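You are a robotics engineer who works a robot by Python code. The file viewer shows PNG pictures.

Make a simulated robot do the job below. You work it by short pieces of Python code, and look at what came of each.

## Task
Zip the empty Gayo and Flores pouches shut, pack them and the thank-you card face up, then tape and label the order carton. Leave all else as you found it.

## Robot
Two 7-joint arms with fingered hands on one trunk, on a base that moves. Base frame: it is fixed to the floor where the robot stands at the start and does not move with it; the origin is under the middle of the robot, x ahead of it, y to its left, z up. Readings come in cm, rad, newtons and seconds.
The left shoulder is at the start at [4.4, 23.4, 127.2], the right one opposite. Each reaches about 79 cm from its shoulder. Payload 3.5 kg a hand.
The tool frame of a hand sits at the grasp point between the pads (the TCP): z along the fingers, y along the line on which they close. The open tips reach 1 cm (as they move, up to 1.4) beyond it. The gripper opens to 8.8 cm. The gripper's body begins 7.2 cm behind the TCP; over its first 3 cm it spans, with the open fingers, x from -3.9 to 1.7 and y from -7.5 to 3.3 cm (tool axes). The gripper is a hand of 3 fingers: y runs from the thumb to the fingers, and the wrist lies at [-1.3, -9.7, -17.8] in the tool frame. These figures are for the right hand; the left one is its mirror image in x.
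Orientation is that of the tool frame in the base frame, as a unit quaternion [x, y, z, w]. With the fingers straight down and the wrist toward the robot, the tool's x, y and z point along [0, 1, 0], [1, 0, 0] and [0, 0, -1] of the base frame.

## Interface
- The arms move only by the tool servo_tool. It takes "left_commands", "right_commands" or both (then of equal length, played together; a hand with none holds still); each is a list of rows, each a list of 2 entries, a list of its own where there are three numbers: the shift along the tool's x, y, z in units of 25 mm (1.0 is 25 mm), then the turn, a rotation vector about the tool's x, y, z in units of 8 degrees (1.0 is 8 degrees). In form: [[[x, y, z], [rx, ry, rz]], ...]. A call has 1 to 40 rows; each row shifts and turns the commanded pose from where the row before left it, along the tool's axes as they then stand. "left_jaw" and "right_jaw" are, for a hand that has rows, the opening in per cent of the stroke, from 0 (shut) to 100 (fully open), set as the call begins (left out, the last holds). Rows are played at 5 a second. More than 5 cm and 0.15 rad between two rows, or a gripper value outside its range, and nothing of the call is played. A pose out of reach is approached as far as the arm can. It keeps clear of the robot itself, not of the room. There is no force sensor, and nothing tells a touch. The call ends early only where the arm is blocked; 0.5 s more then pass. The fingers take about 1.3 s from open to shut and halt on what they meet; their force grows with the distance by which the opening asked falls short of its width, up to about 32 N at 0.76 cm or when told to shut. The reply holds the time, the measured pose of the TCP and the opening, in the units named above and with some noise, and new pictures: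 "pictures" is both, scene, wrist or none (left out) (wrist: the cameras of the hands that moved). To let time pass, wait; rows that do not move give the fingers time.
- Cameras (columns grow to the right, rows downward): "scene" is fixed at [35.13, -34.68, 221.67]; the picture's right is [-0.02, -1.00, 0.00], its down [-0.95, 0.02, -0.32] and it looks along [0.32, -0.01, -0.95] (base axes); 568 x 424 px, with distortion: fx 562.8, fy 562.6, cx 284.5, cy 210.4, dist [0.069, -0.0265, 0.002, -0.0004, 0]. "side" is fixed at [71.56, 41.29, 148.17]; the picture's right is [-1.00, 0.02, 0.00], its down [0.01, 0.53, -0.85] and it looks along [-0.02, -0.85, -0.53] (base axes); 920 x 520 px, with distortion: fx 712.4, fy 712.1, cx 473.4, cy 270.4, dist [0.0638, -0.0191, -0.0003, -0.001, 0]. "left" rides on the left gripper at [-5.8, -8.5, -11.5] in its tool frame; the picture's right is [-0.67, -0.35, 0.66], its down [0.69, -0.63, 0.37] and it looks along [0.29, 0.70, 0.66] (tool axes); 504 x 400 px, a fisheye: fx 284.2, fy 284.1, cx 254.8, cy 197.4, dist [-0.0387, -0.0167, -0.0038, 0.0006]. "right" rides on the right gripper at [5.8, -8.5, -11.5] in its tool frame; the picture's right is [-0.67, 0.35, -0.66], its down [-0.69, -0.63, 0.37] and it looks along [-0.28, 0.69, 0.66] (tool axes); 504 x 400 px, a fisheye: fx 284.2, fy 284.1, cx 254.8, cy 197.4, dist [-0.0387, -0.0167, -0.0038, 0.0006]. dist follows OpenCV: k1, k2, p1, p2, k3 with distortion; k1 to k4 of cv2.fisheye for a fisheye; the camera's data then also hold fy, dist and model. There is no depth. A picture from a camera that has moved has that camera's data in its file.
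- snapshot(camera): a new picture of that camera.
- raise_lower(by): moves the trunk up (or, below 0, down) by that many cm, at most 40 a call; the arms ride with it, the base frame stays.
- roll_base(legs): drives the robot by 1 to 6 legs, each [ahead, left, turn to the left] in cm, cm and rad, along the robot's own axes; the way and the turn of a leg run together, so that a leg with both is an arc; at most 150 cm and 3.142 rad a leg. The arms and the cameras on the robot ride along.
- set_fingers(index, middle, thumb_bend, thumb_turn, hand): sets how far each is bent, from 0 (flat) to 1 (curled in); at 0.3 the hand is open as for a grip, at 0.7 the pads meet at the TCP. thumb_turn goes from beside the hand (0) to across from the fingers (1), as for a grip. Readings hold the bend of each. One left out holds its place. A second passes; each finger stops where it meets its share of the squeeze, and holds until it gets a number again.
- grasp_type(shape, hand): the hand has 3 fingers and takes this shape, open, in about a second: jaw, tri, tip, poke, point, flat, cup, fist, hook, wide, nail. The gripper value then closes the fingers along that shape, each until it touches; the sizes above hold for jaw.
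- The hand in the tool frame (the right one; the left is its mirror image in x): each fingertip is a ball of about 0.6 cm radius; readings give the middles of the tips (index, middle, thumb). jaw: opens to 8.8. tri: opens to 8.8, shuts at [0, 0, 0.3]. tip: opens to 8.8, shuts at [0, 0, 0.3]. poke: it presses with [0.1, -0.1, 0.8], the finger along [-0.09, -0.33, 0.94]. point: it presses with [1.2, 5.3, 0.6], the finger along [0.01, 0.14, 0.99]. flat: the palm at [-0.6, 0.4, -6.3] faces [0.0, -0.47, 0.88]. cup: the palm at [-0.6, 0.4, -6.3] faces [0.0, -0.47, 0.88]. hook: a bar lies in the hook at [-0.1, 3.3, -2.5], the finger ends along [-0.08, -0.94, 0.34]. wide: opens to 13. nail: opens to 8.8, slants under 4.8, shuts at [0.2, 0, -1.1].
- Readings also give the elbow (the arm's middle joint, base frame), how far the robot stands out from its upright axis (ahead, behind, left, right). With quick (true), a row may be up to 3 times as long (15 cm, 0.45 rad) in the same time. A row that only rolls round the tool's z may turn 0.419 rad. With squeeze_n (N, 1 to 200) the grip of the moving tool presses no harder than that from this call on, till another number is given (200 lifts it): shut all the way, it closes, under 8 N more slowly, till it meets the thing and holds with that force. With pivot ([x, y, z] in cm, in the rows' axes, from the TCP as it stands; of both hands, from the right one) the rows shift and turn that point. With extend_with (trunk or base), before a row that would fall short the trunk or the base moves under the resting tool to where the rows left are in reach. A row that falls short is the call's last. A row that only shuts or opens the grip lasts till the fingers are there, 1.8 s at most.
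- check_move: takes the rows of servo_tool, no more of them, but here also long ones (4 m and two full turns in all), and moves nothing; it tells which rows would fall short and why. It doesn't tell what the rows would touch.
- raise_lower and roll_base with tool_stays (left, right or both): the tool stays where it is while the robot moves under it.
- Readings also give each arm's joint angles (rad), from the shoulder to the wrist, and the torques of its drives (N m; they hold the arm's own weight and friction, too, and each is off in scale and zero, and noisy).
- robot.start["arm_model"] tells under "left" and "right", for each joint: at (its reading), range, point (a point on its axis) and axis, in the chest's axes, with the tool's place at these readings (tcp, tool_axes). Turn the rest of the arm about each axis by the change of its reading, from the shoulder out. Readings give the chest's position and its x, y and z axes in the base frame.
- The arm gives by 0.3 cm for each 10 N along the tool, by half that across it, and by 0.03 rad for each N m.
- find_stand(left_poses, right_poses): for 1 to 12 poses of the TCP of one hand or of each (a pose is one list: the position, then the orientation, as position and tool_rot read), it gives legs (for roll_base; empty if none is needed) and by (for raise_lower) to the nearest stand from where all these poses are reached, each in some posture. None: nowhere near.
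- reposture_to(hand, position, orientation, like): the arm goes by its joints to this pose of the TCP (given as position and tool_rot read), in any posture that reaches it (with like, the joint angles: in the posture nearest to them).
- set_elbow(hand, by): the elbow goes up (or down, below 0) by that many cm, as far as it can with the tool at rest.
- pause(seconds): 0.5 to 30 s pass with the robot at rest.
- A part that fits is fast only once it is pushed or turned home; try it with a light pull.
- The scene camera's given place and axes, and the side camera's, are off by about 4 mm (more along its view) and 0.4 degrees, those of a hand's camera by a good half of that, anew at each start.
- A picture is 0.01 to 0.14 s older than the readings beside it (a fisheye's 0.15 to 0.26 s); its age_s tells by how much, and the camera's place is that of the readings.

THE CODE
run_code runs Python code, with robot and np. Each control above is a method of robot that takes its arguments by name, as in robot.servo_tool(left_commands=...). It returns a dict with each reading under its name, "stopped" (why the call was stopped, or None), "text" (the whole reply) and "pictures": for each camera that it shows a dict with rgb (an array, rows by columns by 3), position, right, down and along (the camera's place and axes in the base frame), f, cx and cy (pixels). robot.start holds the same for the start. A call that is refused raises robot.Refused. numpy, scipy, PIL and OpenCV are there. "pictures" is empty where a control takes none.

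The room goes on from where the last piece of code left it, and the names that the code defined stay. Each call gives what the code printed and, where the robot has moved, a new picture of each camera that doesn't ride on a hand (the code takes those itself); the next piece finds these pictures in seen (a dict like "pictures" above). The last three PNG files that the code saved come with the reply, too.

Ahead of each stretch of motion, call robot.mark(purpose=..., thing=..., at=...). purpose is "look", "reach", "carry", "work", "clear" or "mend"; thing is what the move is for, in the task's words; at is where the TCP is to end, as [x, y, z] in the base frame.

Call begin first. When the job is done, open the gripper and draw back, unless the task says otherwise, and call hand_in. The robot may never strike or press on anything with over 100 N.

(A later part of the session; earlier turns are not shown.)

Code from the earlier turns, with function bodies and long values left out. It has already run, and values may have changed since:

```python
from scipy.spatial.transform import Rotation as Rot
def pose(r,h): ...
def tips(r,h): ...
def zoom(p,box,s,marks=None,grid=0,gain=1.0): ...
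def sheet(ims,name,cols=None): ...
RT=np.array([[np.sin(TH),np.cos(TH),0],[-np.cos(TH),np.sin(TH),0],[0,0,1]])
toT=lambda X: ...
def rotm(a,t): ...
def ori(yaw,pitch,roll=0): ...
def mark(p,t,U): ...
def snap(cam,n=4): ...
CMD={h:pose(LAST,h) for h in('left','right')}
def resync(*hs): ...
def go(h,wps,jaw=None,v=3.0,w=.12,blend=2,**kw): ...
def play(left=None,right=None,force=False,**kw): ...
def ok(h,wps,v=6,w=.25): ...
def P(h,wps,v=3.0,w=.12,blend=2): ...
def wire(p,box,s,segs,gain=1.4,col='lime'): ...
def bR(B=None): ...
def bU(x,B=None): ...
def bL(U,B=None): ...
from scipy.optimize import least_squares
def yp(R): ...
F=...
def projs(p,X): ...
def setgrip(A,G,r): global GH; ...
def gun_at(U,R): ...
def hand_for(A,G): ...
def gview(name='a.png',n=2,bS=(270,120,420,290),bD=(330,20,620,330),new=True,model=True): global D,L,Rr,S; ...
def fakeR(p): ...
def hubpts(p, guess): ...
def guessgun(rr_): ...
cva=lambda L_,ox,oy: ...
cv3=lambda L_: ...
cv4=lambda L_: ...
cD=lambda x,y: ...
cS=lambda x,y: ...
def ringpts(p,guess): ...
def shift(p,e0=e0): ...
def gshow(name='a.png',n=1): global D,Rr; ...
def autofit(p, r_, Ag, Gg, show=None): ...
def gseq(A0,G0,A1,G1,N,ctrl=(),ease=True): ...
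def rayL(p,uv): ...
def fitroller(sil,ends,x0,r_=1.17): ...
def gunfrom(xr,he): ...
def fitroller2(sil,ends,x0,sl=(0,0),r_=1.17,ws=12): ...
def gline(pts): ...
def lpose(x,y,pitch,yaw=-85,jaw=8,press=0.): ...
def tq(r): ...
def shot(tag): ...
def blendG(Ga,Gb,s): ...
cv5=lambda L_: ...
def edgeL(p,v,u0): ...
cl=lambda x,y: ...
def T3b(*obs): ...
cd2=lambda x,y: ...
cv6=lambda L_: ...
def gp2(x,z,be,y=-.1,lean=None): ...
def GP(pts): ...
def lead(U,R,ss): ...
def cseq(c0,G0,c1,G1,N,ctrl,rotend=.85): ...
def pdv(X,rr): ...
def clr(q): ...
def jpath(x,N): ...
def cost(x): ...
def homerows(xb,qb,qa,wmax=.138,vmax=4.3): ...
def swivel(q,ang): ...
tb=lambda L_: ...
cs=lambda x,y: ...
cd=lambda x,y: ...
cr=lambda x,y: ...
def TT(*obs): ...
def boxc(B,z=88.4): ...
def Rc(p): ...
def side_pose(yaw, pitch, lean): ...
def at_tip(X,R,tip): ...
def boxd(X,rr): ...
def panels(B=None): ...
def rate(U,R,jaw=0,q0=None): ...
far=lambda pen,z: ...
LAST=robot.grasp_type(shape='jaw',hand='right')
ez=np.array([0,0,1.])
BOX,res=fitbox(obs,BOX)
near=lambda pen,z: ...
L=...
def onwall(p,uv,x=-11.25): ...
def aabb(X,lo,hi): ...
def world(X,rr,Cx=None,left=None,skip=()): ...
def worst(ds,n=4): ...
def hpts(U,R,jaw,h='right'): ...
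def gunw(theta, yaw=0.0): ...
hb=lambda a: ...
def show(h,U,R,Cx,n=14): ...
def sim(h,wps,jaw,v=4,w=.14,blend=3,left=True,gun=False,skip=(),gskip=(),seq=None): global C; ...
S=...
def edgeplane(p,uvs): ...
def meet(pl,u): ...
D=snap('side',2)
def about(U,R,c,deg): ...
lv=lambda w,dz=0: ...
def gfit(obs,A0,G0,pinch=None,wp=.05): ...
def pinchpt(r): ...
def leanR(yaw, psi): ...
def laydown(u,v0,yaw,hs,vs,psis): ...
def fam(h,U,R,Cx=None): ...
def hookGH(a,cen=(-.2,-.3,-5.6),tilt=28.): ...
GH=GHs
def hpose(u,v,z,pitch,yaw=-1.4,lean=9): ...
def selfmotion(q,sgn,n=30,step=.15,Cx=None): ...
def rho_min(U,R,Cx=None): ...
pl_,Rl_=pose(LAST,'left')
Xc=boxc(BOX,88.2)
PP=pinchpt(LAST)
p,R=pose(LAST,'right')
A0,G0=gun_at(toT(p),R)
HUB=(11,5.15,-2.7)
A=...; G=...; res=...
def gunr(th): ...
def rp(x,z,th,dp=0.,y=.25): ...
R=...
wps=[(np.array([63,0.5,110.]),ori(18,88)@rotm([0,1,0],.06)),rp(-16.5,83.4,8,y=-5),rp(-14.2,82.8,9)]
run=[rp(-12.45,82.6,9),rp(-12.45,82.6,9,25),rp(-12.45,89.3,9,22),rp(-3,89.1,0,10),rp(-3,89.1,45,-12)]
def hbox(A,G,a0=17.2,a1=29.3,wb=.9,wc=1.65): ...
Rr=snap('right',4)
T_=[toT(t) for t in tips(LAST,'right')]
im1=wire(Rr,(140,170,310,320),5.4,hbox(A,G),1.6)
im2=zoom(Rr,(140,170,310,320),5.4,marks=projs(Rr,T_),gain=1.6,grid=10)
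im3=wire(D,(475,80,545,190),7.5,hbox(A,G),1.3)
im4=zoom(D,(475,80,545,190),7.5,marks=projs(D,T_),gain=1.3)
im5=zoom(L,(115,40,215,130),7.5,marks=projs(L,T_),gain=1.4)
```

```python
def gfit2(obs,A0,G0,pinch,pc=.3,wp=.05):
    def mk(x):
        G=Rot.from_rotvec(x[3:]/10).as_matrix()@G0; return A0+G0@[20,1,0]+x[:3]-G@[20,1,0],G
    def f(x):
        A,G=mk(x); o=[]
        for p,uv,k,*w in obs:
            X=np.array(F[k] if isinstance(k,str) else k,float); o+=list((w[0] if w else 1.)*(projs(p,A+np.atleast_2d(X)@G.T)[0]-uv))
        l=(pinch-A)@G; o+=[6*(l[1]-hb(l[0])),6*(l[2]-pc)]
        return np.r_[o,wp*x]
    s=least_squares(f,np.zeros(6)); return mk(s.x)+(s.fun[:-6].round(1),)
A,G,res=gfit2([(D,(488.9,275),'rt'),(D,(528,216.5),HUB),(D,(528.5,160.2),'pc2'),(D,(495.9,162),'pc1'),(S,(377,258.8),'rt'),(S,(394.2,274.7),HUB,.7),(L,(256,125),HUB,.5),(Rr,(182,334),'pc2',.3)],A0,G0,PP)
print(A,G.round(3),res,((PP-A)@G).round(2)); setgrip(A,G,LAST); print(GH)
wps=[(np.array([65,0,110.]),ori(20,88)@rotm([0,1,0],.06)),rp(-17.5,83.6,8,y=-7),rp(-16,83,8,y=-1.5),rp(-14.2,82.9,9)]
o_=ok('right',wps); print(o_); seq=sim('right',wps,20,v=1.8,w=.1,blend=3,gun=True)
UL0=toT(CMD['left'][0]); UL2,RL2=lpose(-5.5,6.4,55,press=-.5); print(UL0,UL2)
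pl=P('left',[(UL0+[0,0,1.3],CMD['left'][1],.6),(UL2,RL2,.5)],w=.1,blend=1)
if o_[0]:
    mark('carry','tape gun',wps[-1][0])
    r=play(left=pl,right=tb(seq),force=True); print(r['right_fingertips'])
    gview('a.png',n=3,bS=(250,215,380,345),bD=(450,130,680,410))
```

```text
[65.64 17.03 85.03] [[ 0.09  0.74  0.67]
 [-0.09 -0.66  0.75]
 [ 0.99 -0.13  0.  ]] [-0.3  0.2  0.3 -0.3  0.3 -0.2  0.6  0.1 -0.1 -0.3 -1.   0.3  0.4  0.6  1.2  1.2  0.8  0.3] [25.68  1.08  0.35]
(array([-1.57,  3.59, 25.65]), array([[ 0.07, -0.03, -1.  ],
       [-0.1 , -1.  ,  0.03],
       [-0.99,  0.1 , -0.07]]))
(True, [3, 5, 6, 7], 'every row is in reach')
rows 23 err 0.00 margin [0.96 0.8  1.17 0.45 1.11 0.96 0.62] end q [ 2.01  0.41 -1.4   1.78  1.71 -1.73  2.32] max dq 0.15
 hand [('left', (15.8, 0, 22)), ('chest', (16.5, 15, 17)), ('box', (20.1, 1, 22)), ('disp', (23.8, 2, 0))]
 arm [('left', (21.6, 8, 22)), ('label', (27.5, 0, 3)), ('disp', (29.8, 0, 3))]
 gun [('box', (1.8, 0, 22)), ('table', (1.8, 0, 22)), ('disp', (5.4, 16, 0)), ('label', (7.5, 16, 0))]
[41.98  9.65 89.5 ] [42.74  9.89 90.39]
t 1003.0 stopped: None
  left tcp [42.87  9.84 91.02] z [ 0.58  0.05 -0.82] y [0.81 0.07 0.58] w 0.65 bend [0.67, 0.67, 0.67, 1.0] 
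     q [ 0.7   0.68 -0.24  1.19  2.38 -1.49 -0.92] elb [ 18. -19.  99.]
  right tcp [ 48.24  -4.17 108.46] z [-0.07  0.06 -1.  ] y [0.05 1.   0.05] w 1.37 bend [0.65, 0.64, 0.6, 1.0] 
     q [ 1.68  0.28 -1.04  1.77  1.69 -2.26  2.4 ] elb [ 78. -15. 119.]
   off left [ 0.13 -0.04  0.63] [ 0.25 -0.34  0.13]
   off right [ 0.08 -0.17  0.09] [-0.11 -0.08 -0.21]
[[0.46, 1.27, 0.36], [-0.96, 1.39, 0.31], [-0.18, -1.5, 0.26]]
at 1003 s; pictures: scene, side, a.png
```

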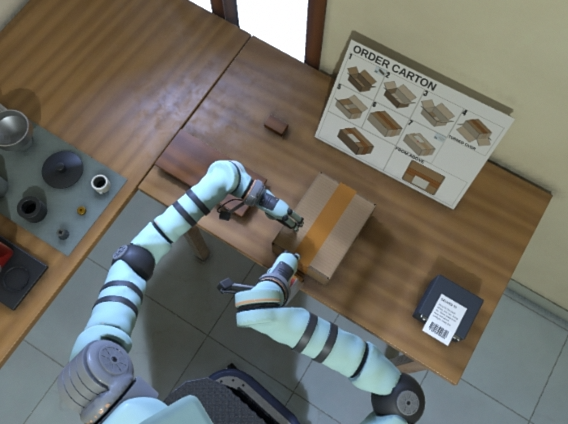

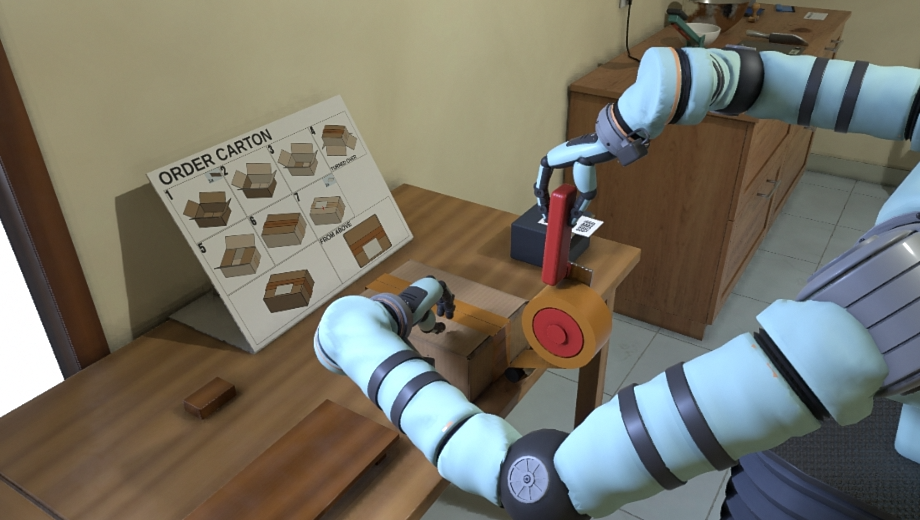

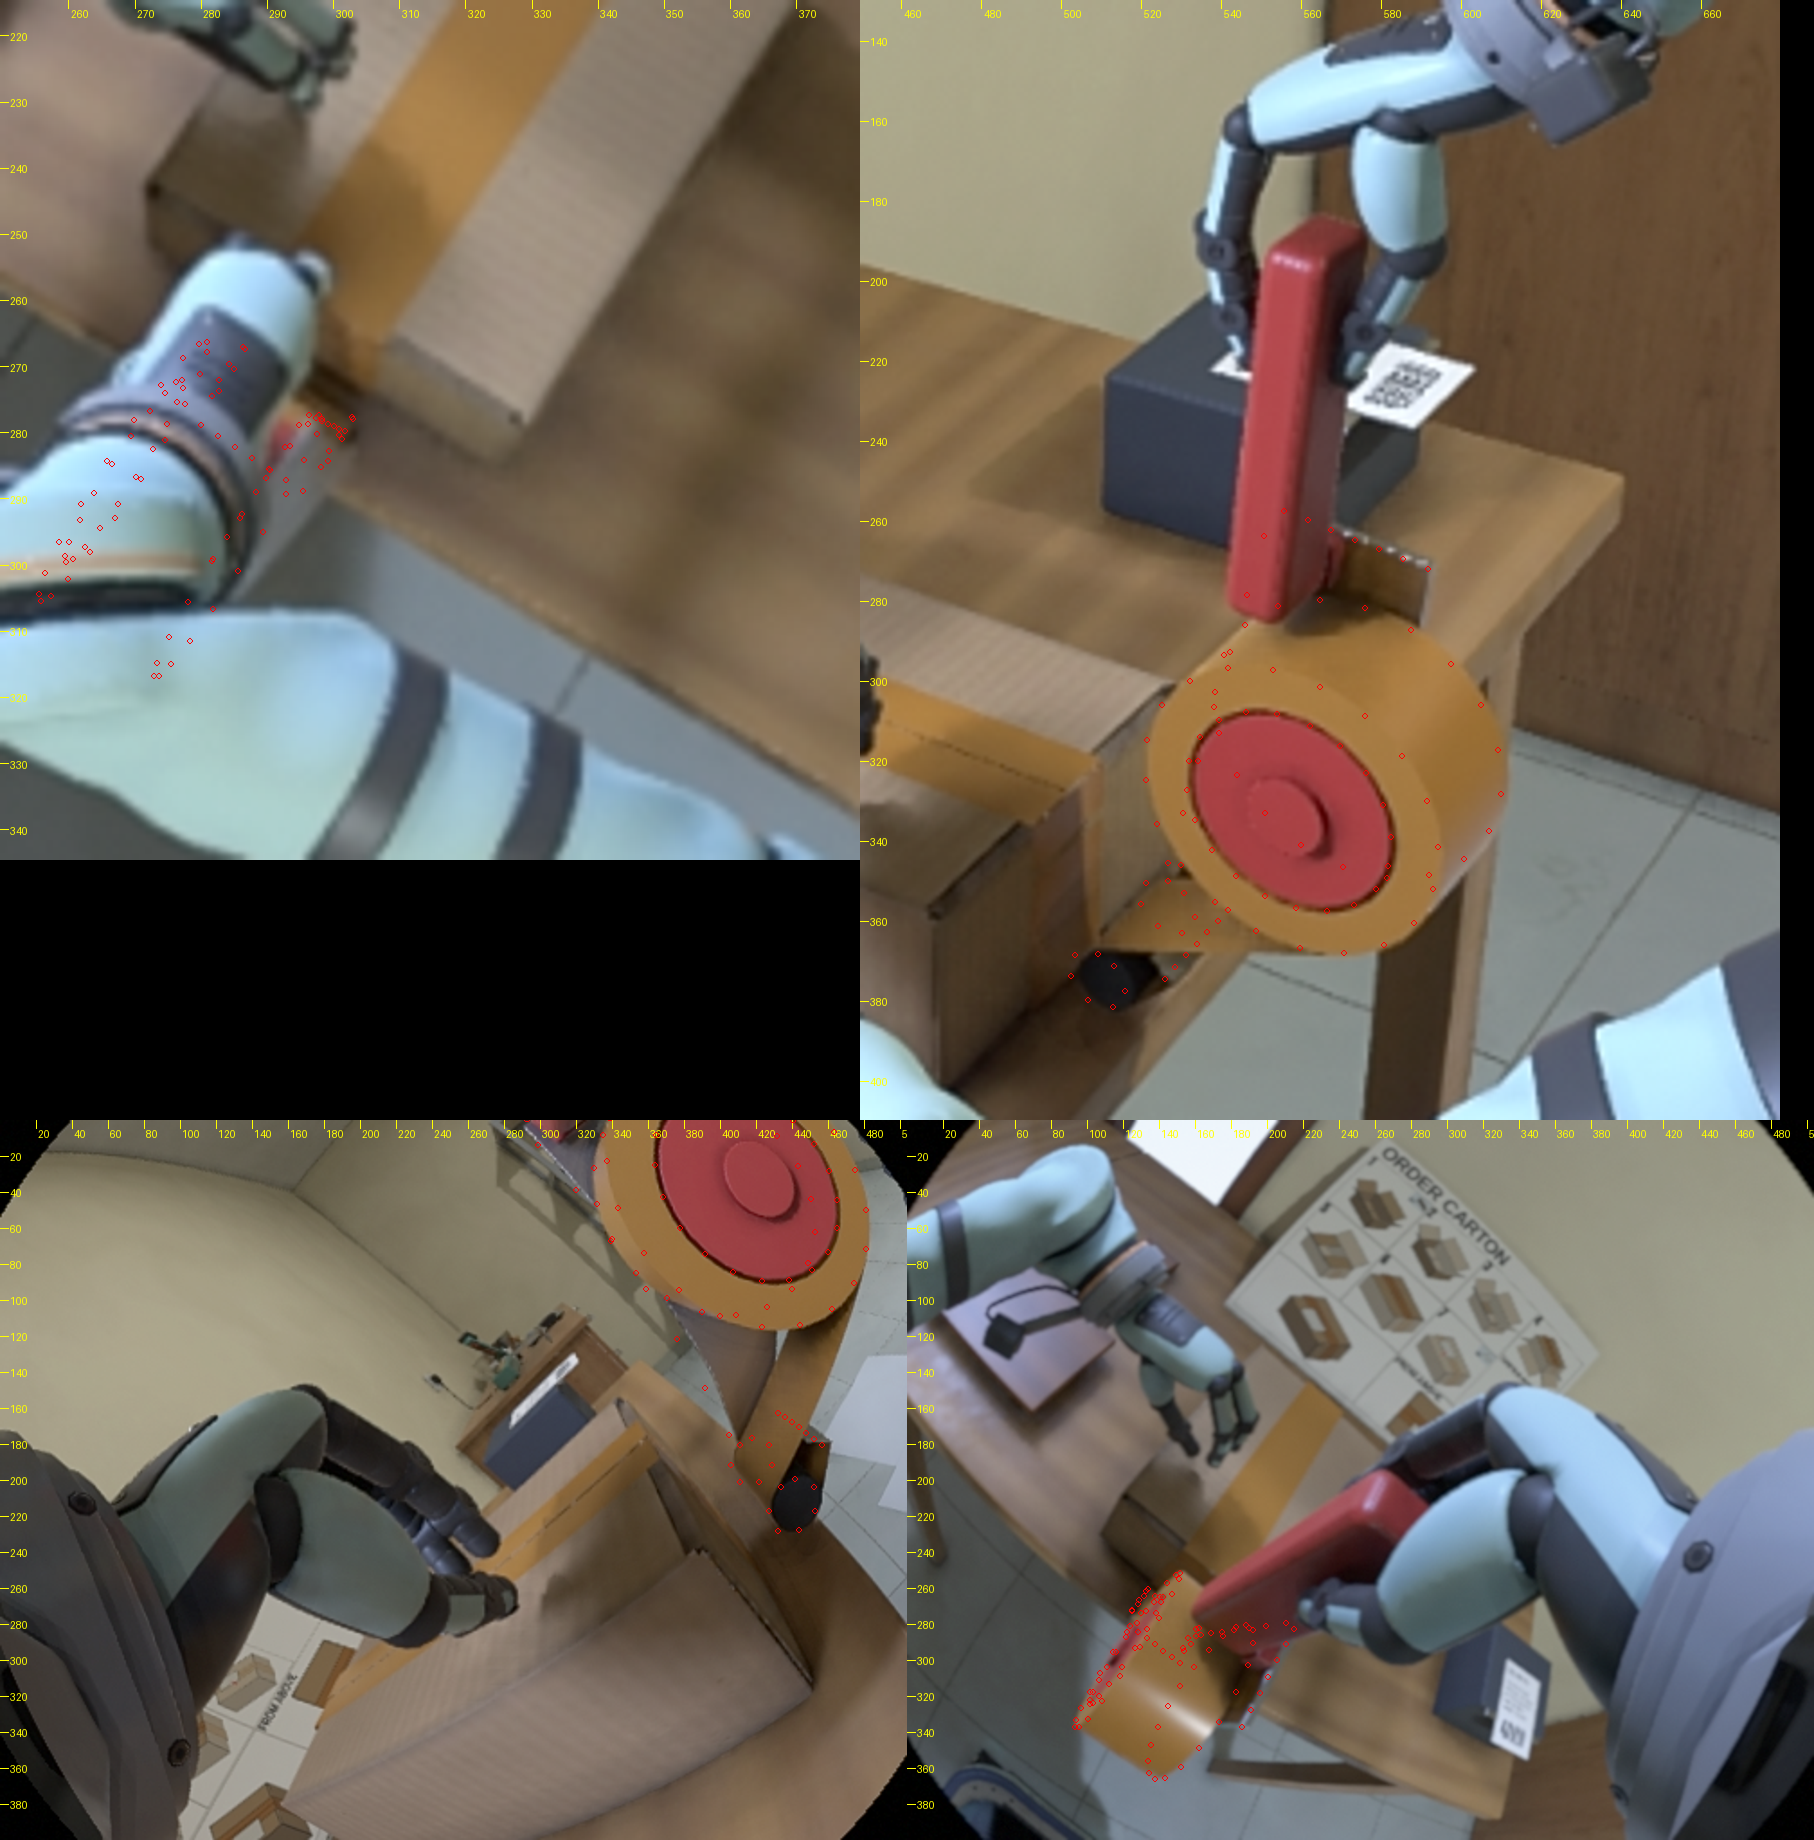

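```python
PP=pinchpt(LAST); p,R=pose(LAST,'right'); A0,G0=gun_at(toT(p),R)
A,G,res=gfit2([(D,(512,375),'rt'),(D,(556.7,334.2),HUB),(D,(592.7,270.7),'pc2'),(L,(442,212.8),'rt',.4),(L,(422,33),HUB,.3),(Rr,(187.8,336.7),'pc2',.3),(S,(303.3,279.5),(-.3,0,2.8),.5)],A0,G0,PP)
print('roller',bL(A).round(2),'model',bL(A0).round(2),(bR(BOX).T@G).round(3),res,((PP-A)@G).round(2))
setgrip(A,G,LAST); ORg=(p-CMD['right'][0])@RT; ROFF=np.degrees(Rot.from_matrix(R@CMD['right'][1].T).as_rotvec())@RT; GHr=GH
resync('left'); UL2,RL2=lpose(-5.5,6.4,55,press=.5); print(toT(CMD['left'][0]),UL2)
mark('work','order carton (hold it while taping)',UL2)
r=go('left',[(UL2+[0,0,.6],RL2,.6),(UL2,RL2,.3)],blend=1); print(r['left_fingertips'],bL(toT(tips(r,'left')[2])))
def rgo(pts,v=.6,w=.05,**kw):
    r=go('right',[rp(*x) for x in pts],v=v,w=w,blend=1,force=True,quiet=True,**kw); p,R=pose(r,'right')
    print('t',r['time_s'],r['stopped'],'off',((p-CMD['right'][0])@RT).round(2),'rot',(np.degrees(Rot.from_matrix(R@CMD['right'][1].T).as_rotvec())@RT).round(2),'tips',r['right_fingertips'],'tq',r['right_joint torques'],'Loff',((pose(r,'left')[0]-CMD['left'][0])@RT).round(2)); return r
print(LAST['right_joint torques'])
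mark('work','tape on the order carton',rp(-12.45,82.6,9,12)[0])
r=rgo([(-12.6,82.7,9),(-12.45,82.6,9,12)])
gview('b.png',n=2,bS=(250,215,380,345),bD=(450,130,680,410))
```

```text
roller [-14.55  -0.18  82.91] model [-14.42   0.11  82.98] [[-0.15 -0.99  0.03]
 [ 0.01 -0.03 -1.  ]
 [ 0.99 -0.15  0.02]] [-1.  -0.2  0.8 -0.3 -0.5  0.6  0.1 -0.2  0.  -0.2  0.3  0.6 -0.3  1.7  0.3  0.2] [25.68  1.    0.33]
[42.87  9.84 91.02] [42.74  9.89 89.39]
t 1004.5 stopped: None
  left tcp [42.44  9.79 89.61] z [ 0.57  0.04 -0.82] y [0.82 0.07 0.57] w 0.73 bend [0.67, 0.67, 0.76, 1.0] 
     q [ 0.7   0.66 -0.24  1.15  2.38 -1.5  -0.95] elb [ 19. -19.  99.]
   off left [-0.3  -0.1   0.22] [-0.29 -0.02 -0.11]
[[-0.52, 0.95, 0.29], [0.88, 0.82, 0.3], [0.01, -0.53, 0.09]] [-5.57  6.47 89.23]
[13.52, 4.1, 7.06, 0.01, -0.74, -0.36, 0.05]
t 1007.4 None off [ 0.1  -0.05 -0.03] rot [-0.23  0.02  0.01] tips [[0.53, 1.31, 0.5], [-1.0, 1.3, 0.28], [0.23, -1.38, 0.08]] tq [13.5, 4.87, 7.07, 0.39, -1.6, -0.86, 0.12] Loff [-0.09  0.    0.49]
at 1007 s; pictures: scene, side, b.png
```

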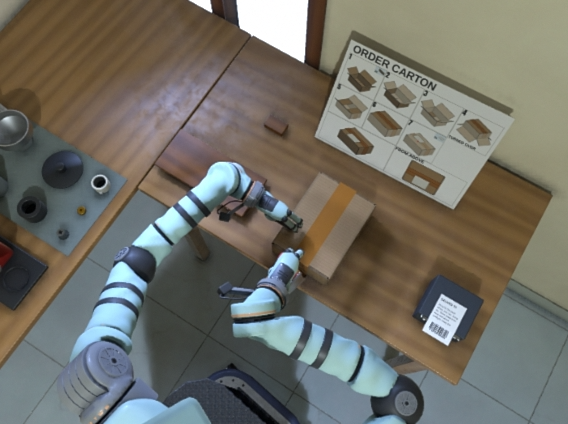

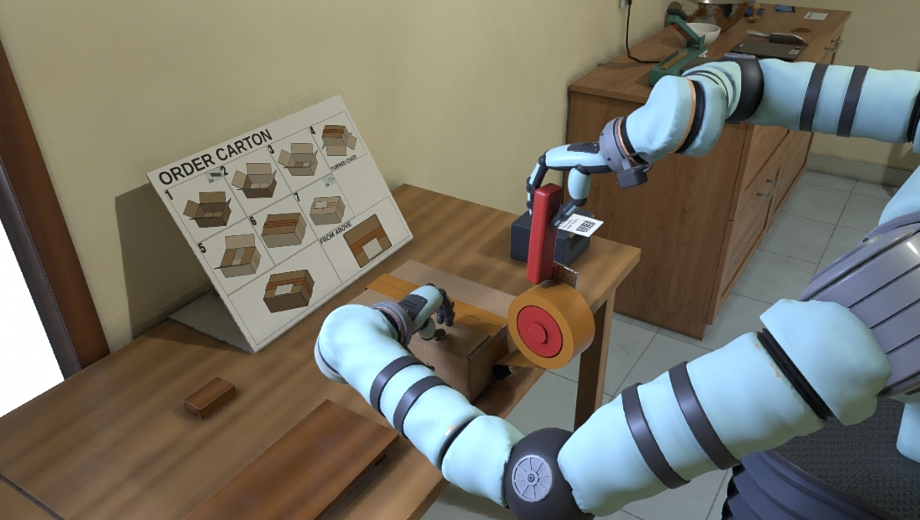

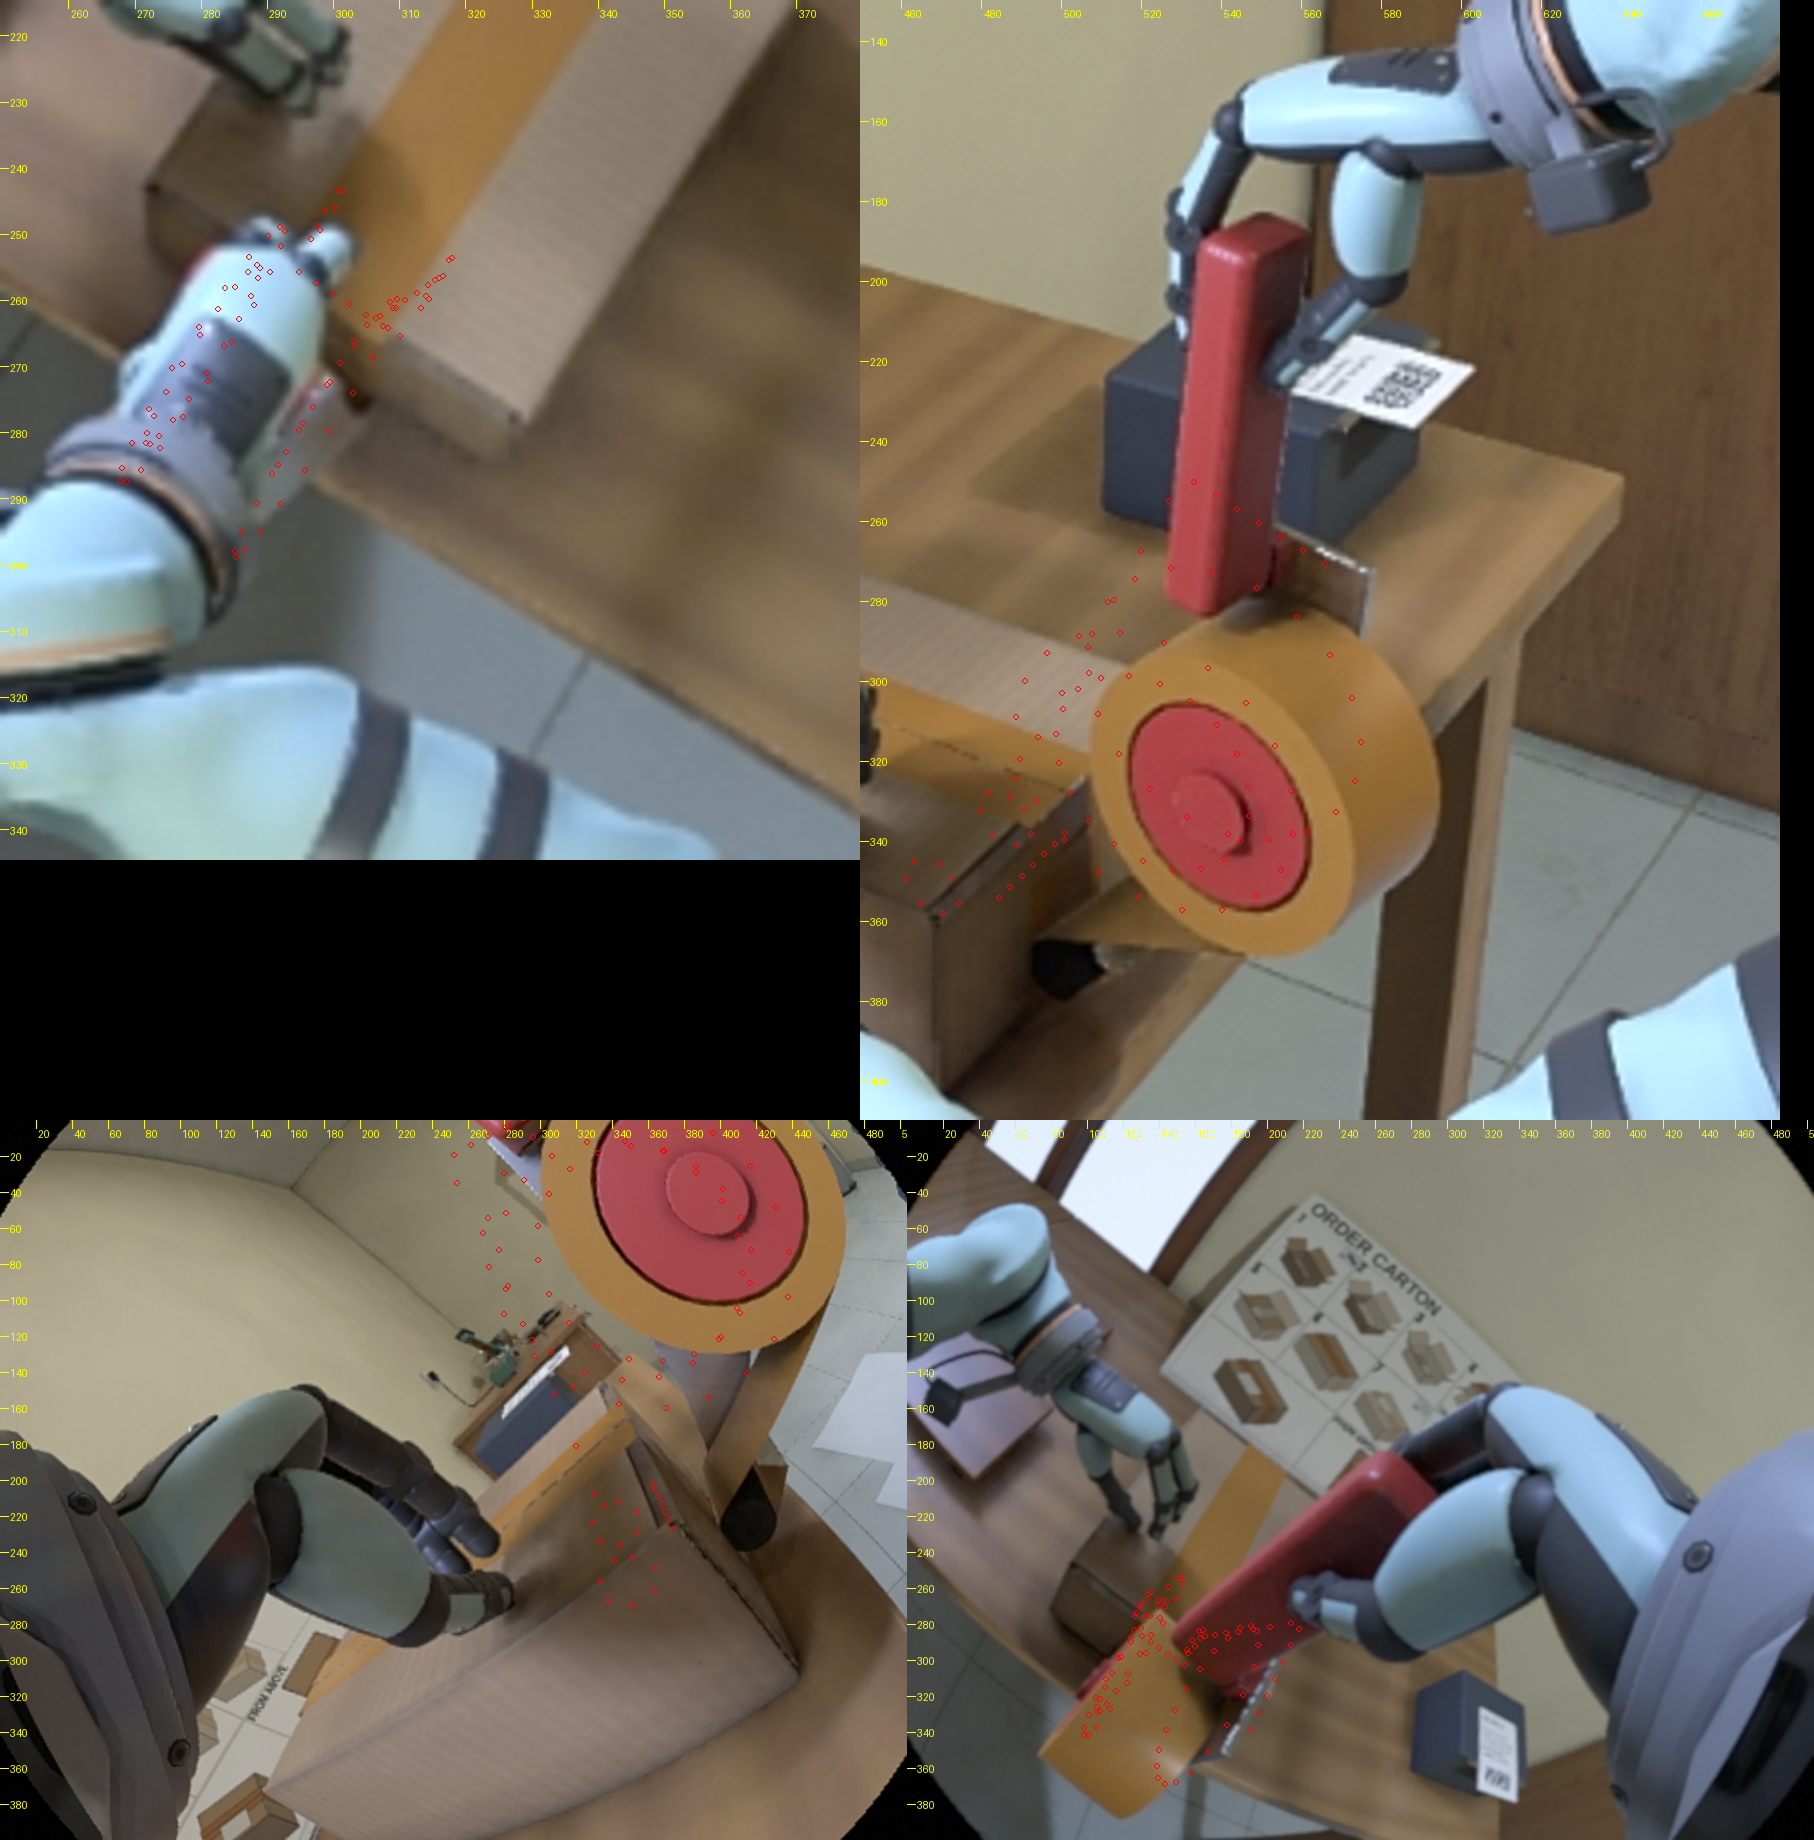

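```python
PP=pinchpt(LAST)
A,G,res=gfit2([(D,(502,372.5),'rt'),(D,(537,333.2),HUB),(D,(578.7,272.5),'pc2'),(L,(416,222.2),'rt',.4),(L,(392.8,40),HUB,.3),(Rr,(177.2,353.3),'pc2',.3),(S,(304.5,275.5),(-.3,0,2.8),.3)],bU([-12.45,.2,82.6]),gunr(9),PP)
def gsay(A,G):
    Gl=bR(BOX).T@G; print('roller',bL(A).round(2),'ends',bL(A+G@[0,0,-2.5]).round(2),bL(A+G@[0,0,2.5]).round(2),'lean back %.1f'%np.degrees(np.arctan2(-Gl[0,0],Gl[2,0])),'twist %.1f'%np.degrees(np.arctan2(Gl[0,2],-Gl[1,2])),'tilt %.1f'%np.degrees(np.arcsin(Gl[2,2])),'pinch',((pinchpt(LAST)-A)@G).round(2))
gsay(A,G); print(res); print([((toT(t)-A)@G).round(2) for t in tips(LAST,'right')])
sheet([zoom(D,(470,310,560,400),10,grid=5,gain=1.9),zoom(L,(330,150,460,280),7,grid=10,gain=1.9),zoom(D,(515,150,610,245),9.5,grid=5,gain=1.3),wire(Rr,(130,170,310,350),5,hbox(A,G),1.6)],'c.png',2)
```

```text
roller [-13.23  -0.31  82.46] ends [-12.79   2.15  82.48] [-13.68  -2.77  82.45] lean back 6.9 twist -10.3 tilt -0.3 pinch [25.74  1.09  0.28]
[-1.4 -0.9  1.4 -0.4 -1.1  1.3  0.6 -0.9  0.4 -0.6 -0.3  0.5  0.   1.7  0.9 -0.1]
[array([25.72, -0.2 , -0.44]), array([25.77, -0.36,  1.1 ]), array([25.73,  2.46,  0.23])]
at 1007 s; pictures: c.png
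```

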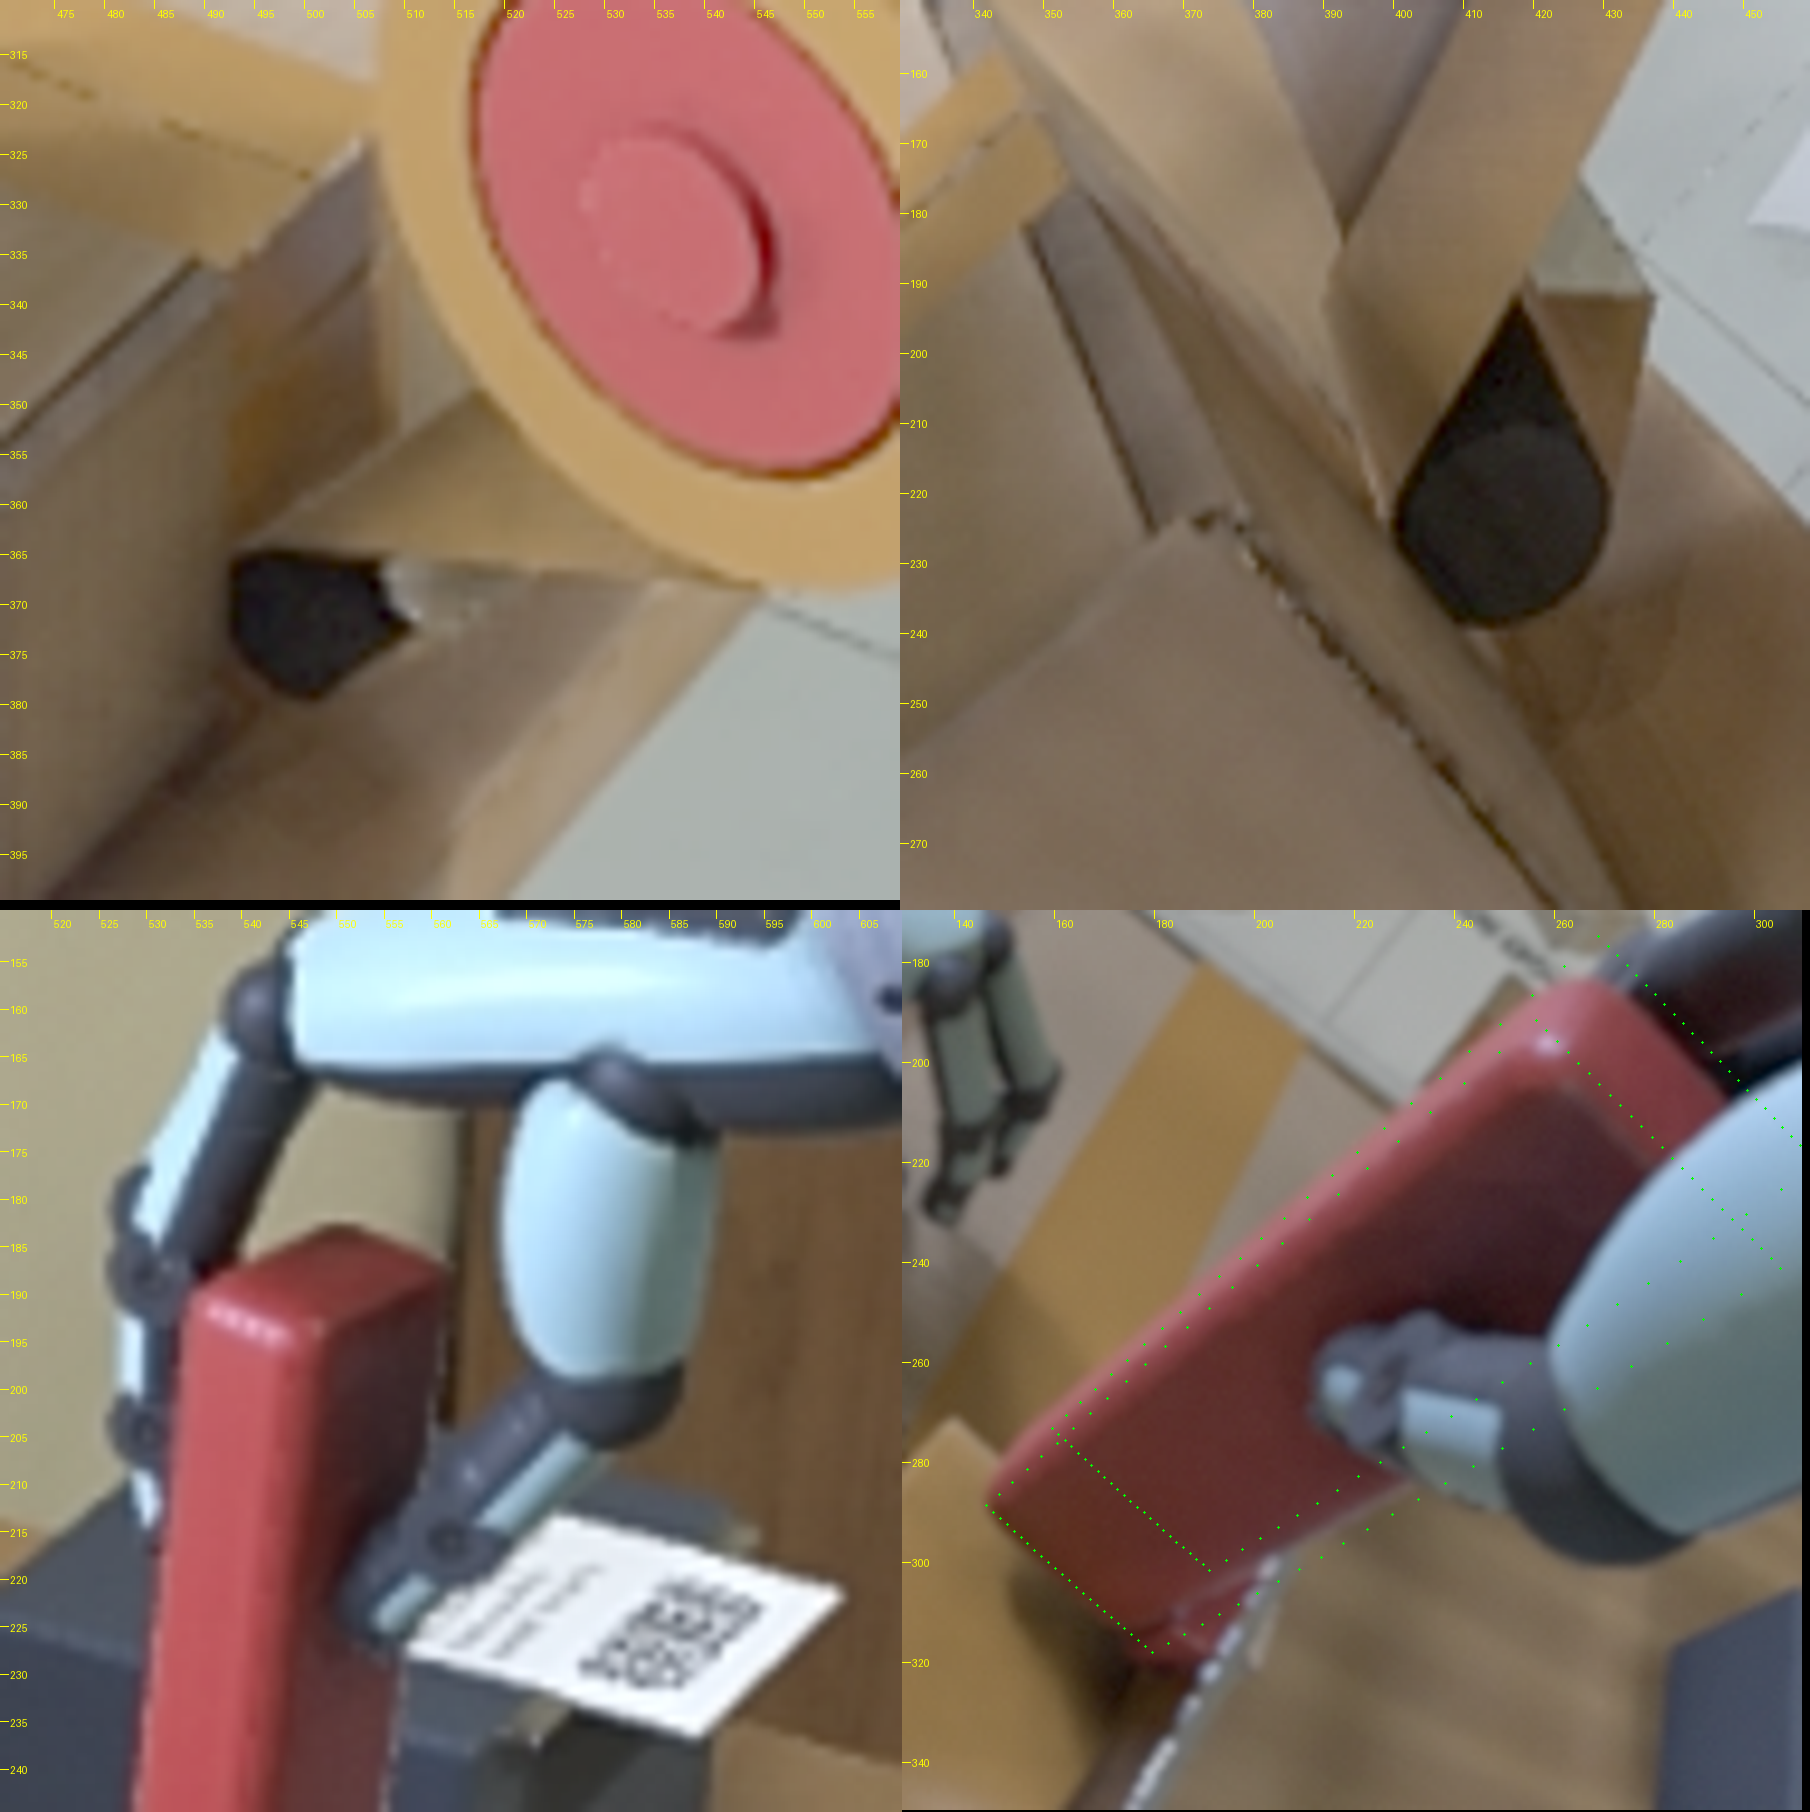

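```python
def rp(x,z,th,dp=0.,tw=0.,y=.25,ln=0.):
    U,R=hand_for(bU([x,y,z]),gunr(th)); pin=np.array([-.15,-.1,.25]); Pn=U+(RT.T@R)@pin
    R2=rotm(RT@gunr(th)[:,0],np.radians(tw))@rotm(RT@bR(BOX)[:,1],np.radians(-dp))@R
    return Pn-(RT.T@R2)@pin,R2
r=rgo([(-12.45,82.6,9,16,9,.35)],w=.035)
def tview(name):
    global S,D,L,Rr
    D,L,Rr=snap('side',2),snap('left',2),snap('right',1)
    sheet([zoom(D,(470,255,600,400),6.3,grid=10,gain=1.8),zoom(L,(290,0,490,280),3.3,grid=10,gain=1.8),zoom(D,(500,130,620,250),6.8,grid=10,gain=1.3),zoom(Rr,(90,170,310,400),3.6,grid=10,gain=1.6)],name,2)
tview('d.png')
```

```text
t 1008.9 None off [ 0.15 -0.07 -0.27] rot [-0.87 -0.13 -0.17] tips [[0.53, 1.31, 0.5], [-0.8, 1.24, 0.34], [0.1, -1.32, 0.07]] tq [14.37, 3.92, 7.45, -0.29, -1.85, -0.97, 0.07] Loff [-0.06 -0.    0.45]
at 1010 s; pictures: scene, side, d.png
```

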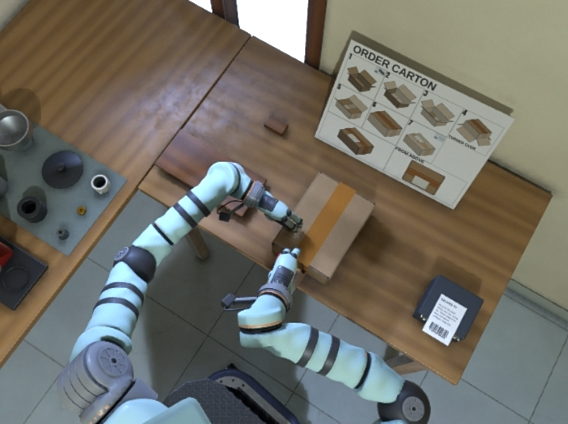

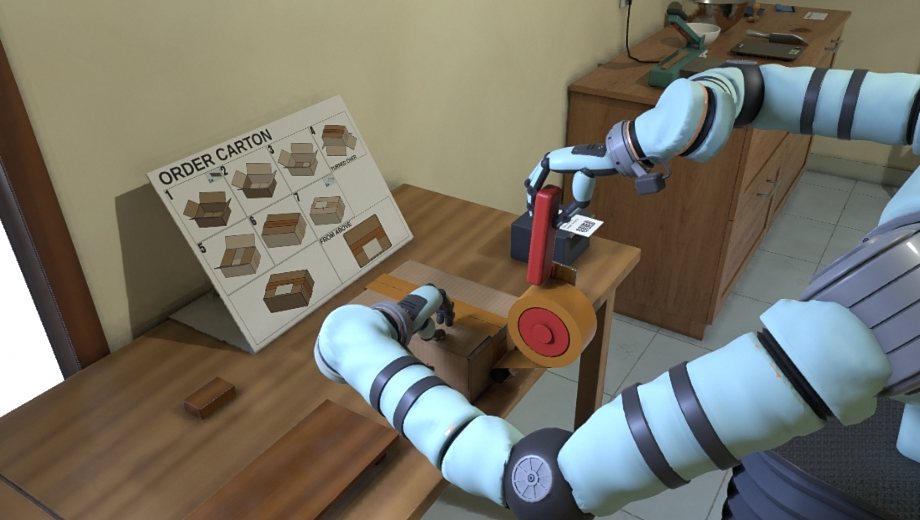

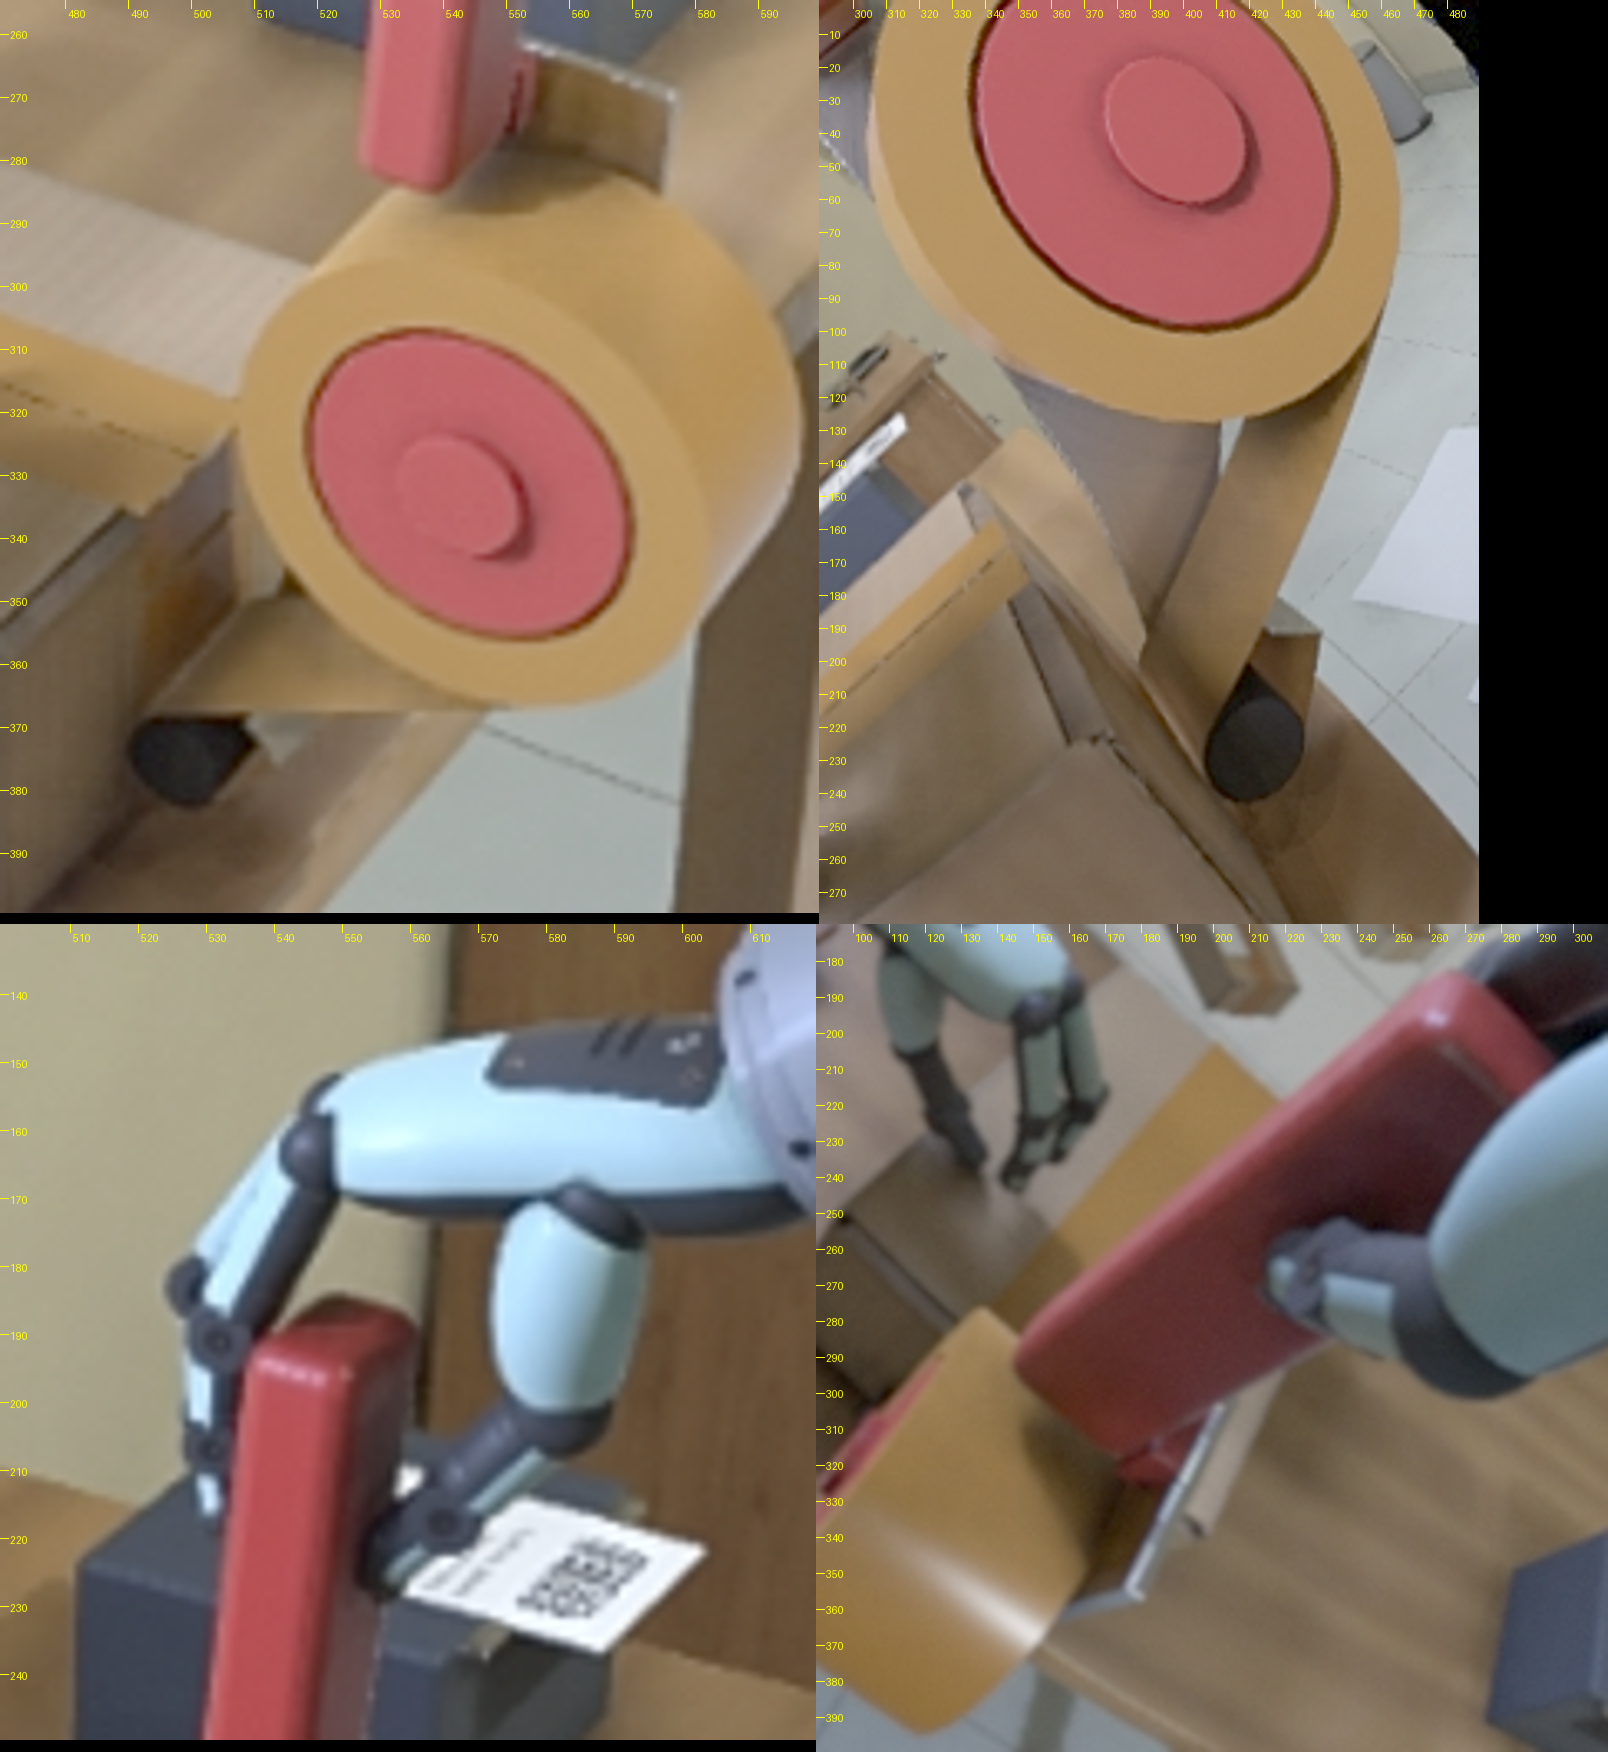

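```python
r=rgo([(-12.45,82.7,9,19.5,9,.35)],w=.03)
p,R=pose(r,'right'); ro=(np.degrees(Rot.from_matrix(R@CMD['right'][1].T).as_rotvec())@RT)[0]
if not r['stopped'] and ro>-2.6 and r['right_width']<2.0:
    mark('work','tape on the order carton',rp(-12.45,87.9,9,19.5,9,.35)[0])
    r=rgo([(-12.45,83.3,9,19.5,9,.35)],v=.3) if False else rgo([(-12.45,87.9,9,19.5,9,.35)],v=.55)
tview('a.png')
```

```text
t 1013.1 None off [ 0.02 -0.14 -0.22] rot [-1.37 -0.11 -0.04] tips [[0.46, 1.18, 0.32], [-0.98, 1.26, 0.29], [-0.08, -1.45, 0.19]] tq [13.88, 4.97, 6.76, -0.32, -2.17, -1.26, -0.04] Loff [-0.12 -0.01  0.44]
t 1015.7 None off [ 0.03 -0.18 -0.31] rot [-1.1  -0.11  0.01] tips [[0.34, 1.16, 0.34], [-1.12, 1.29, 0.27], [-0.08, -1.45, 0.19]] tq [14.15, 5.11, 7.49, -0.95, -2.14, -1.13, -0.02] Loff [-0.16 -0.07  0.51]
at 1016 s; pictures: scene, side, a.png
```

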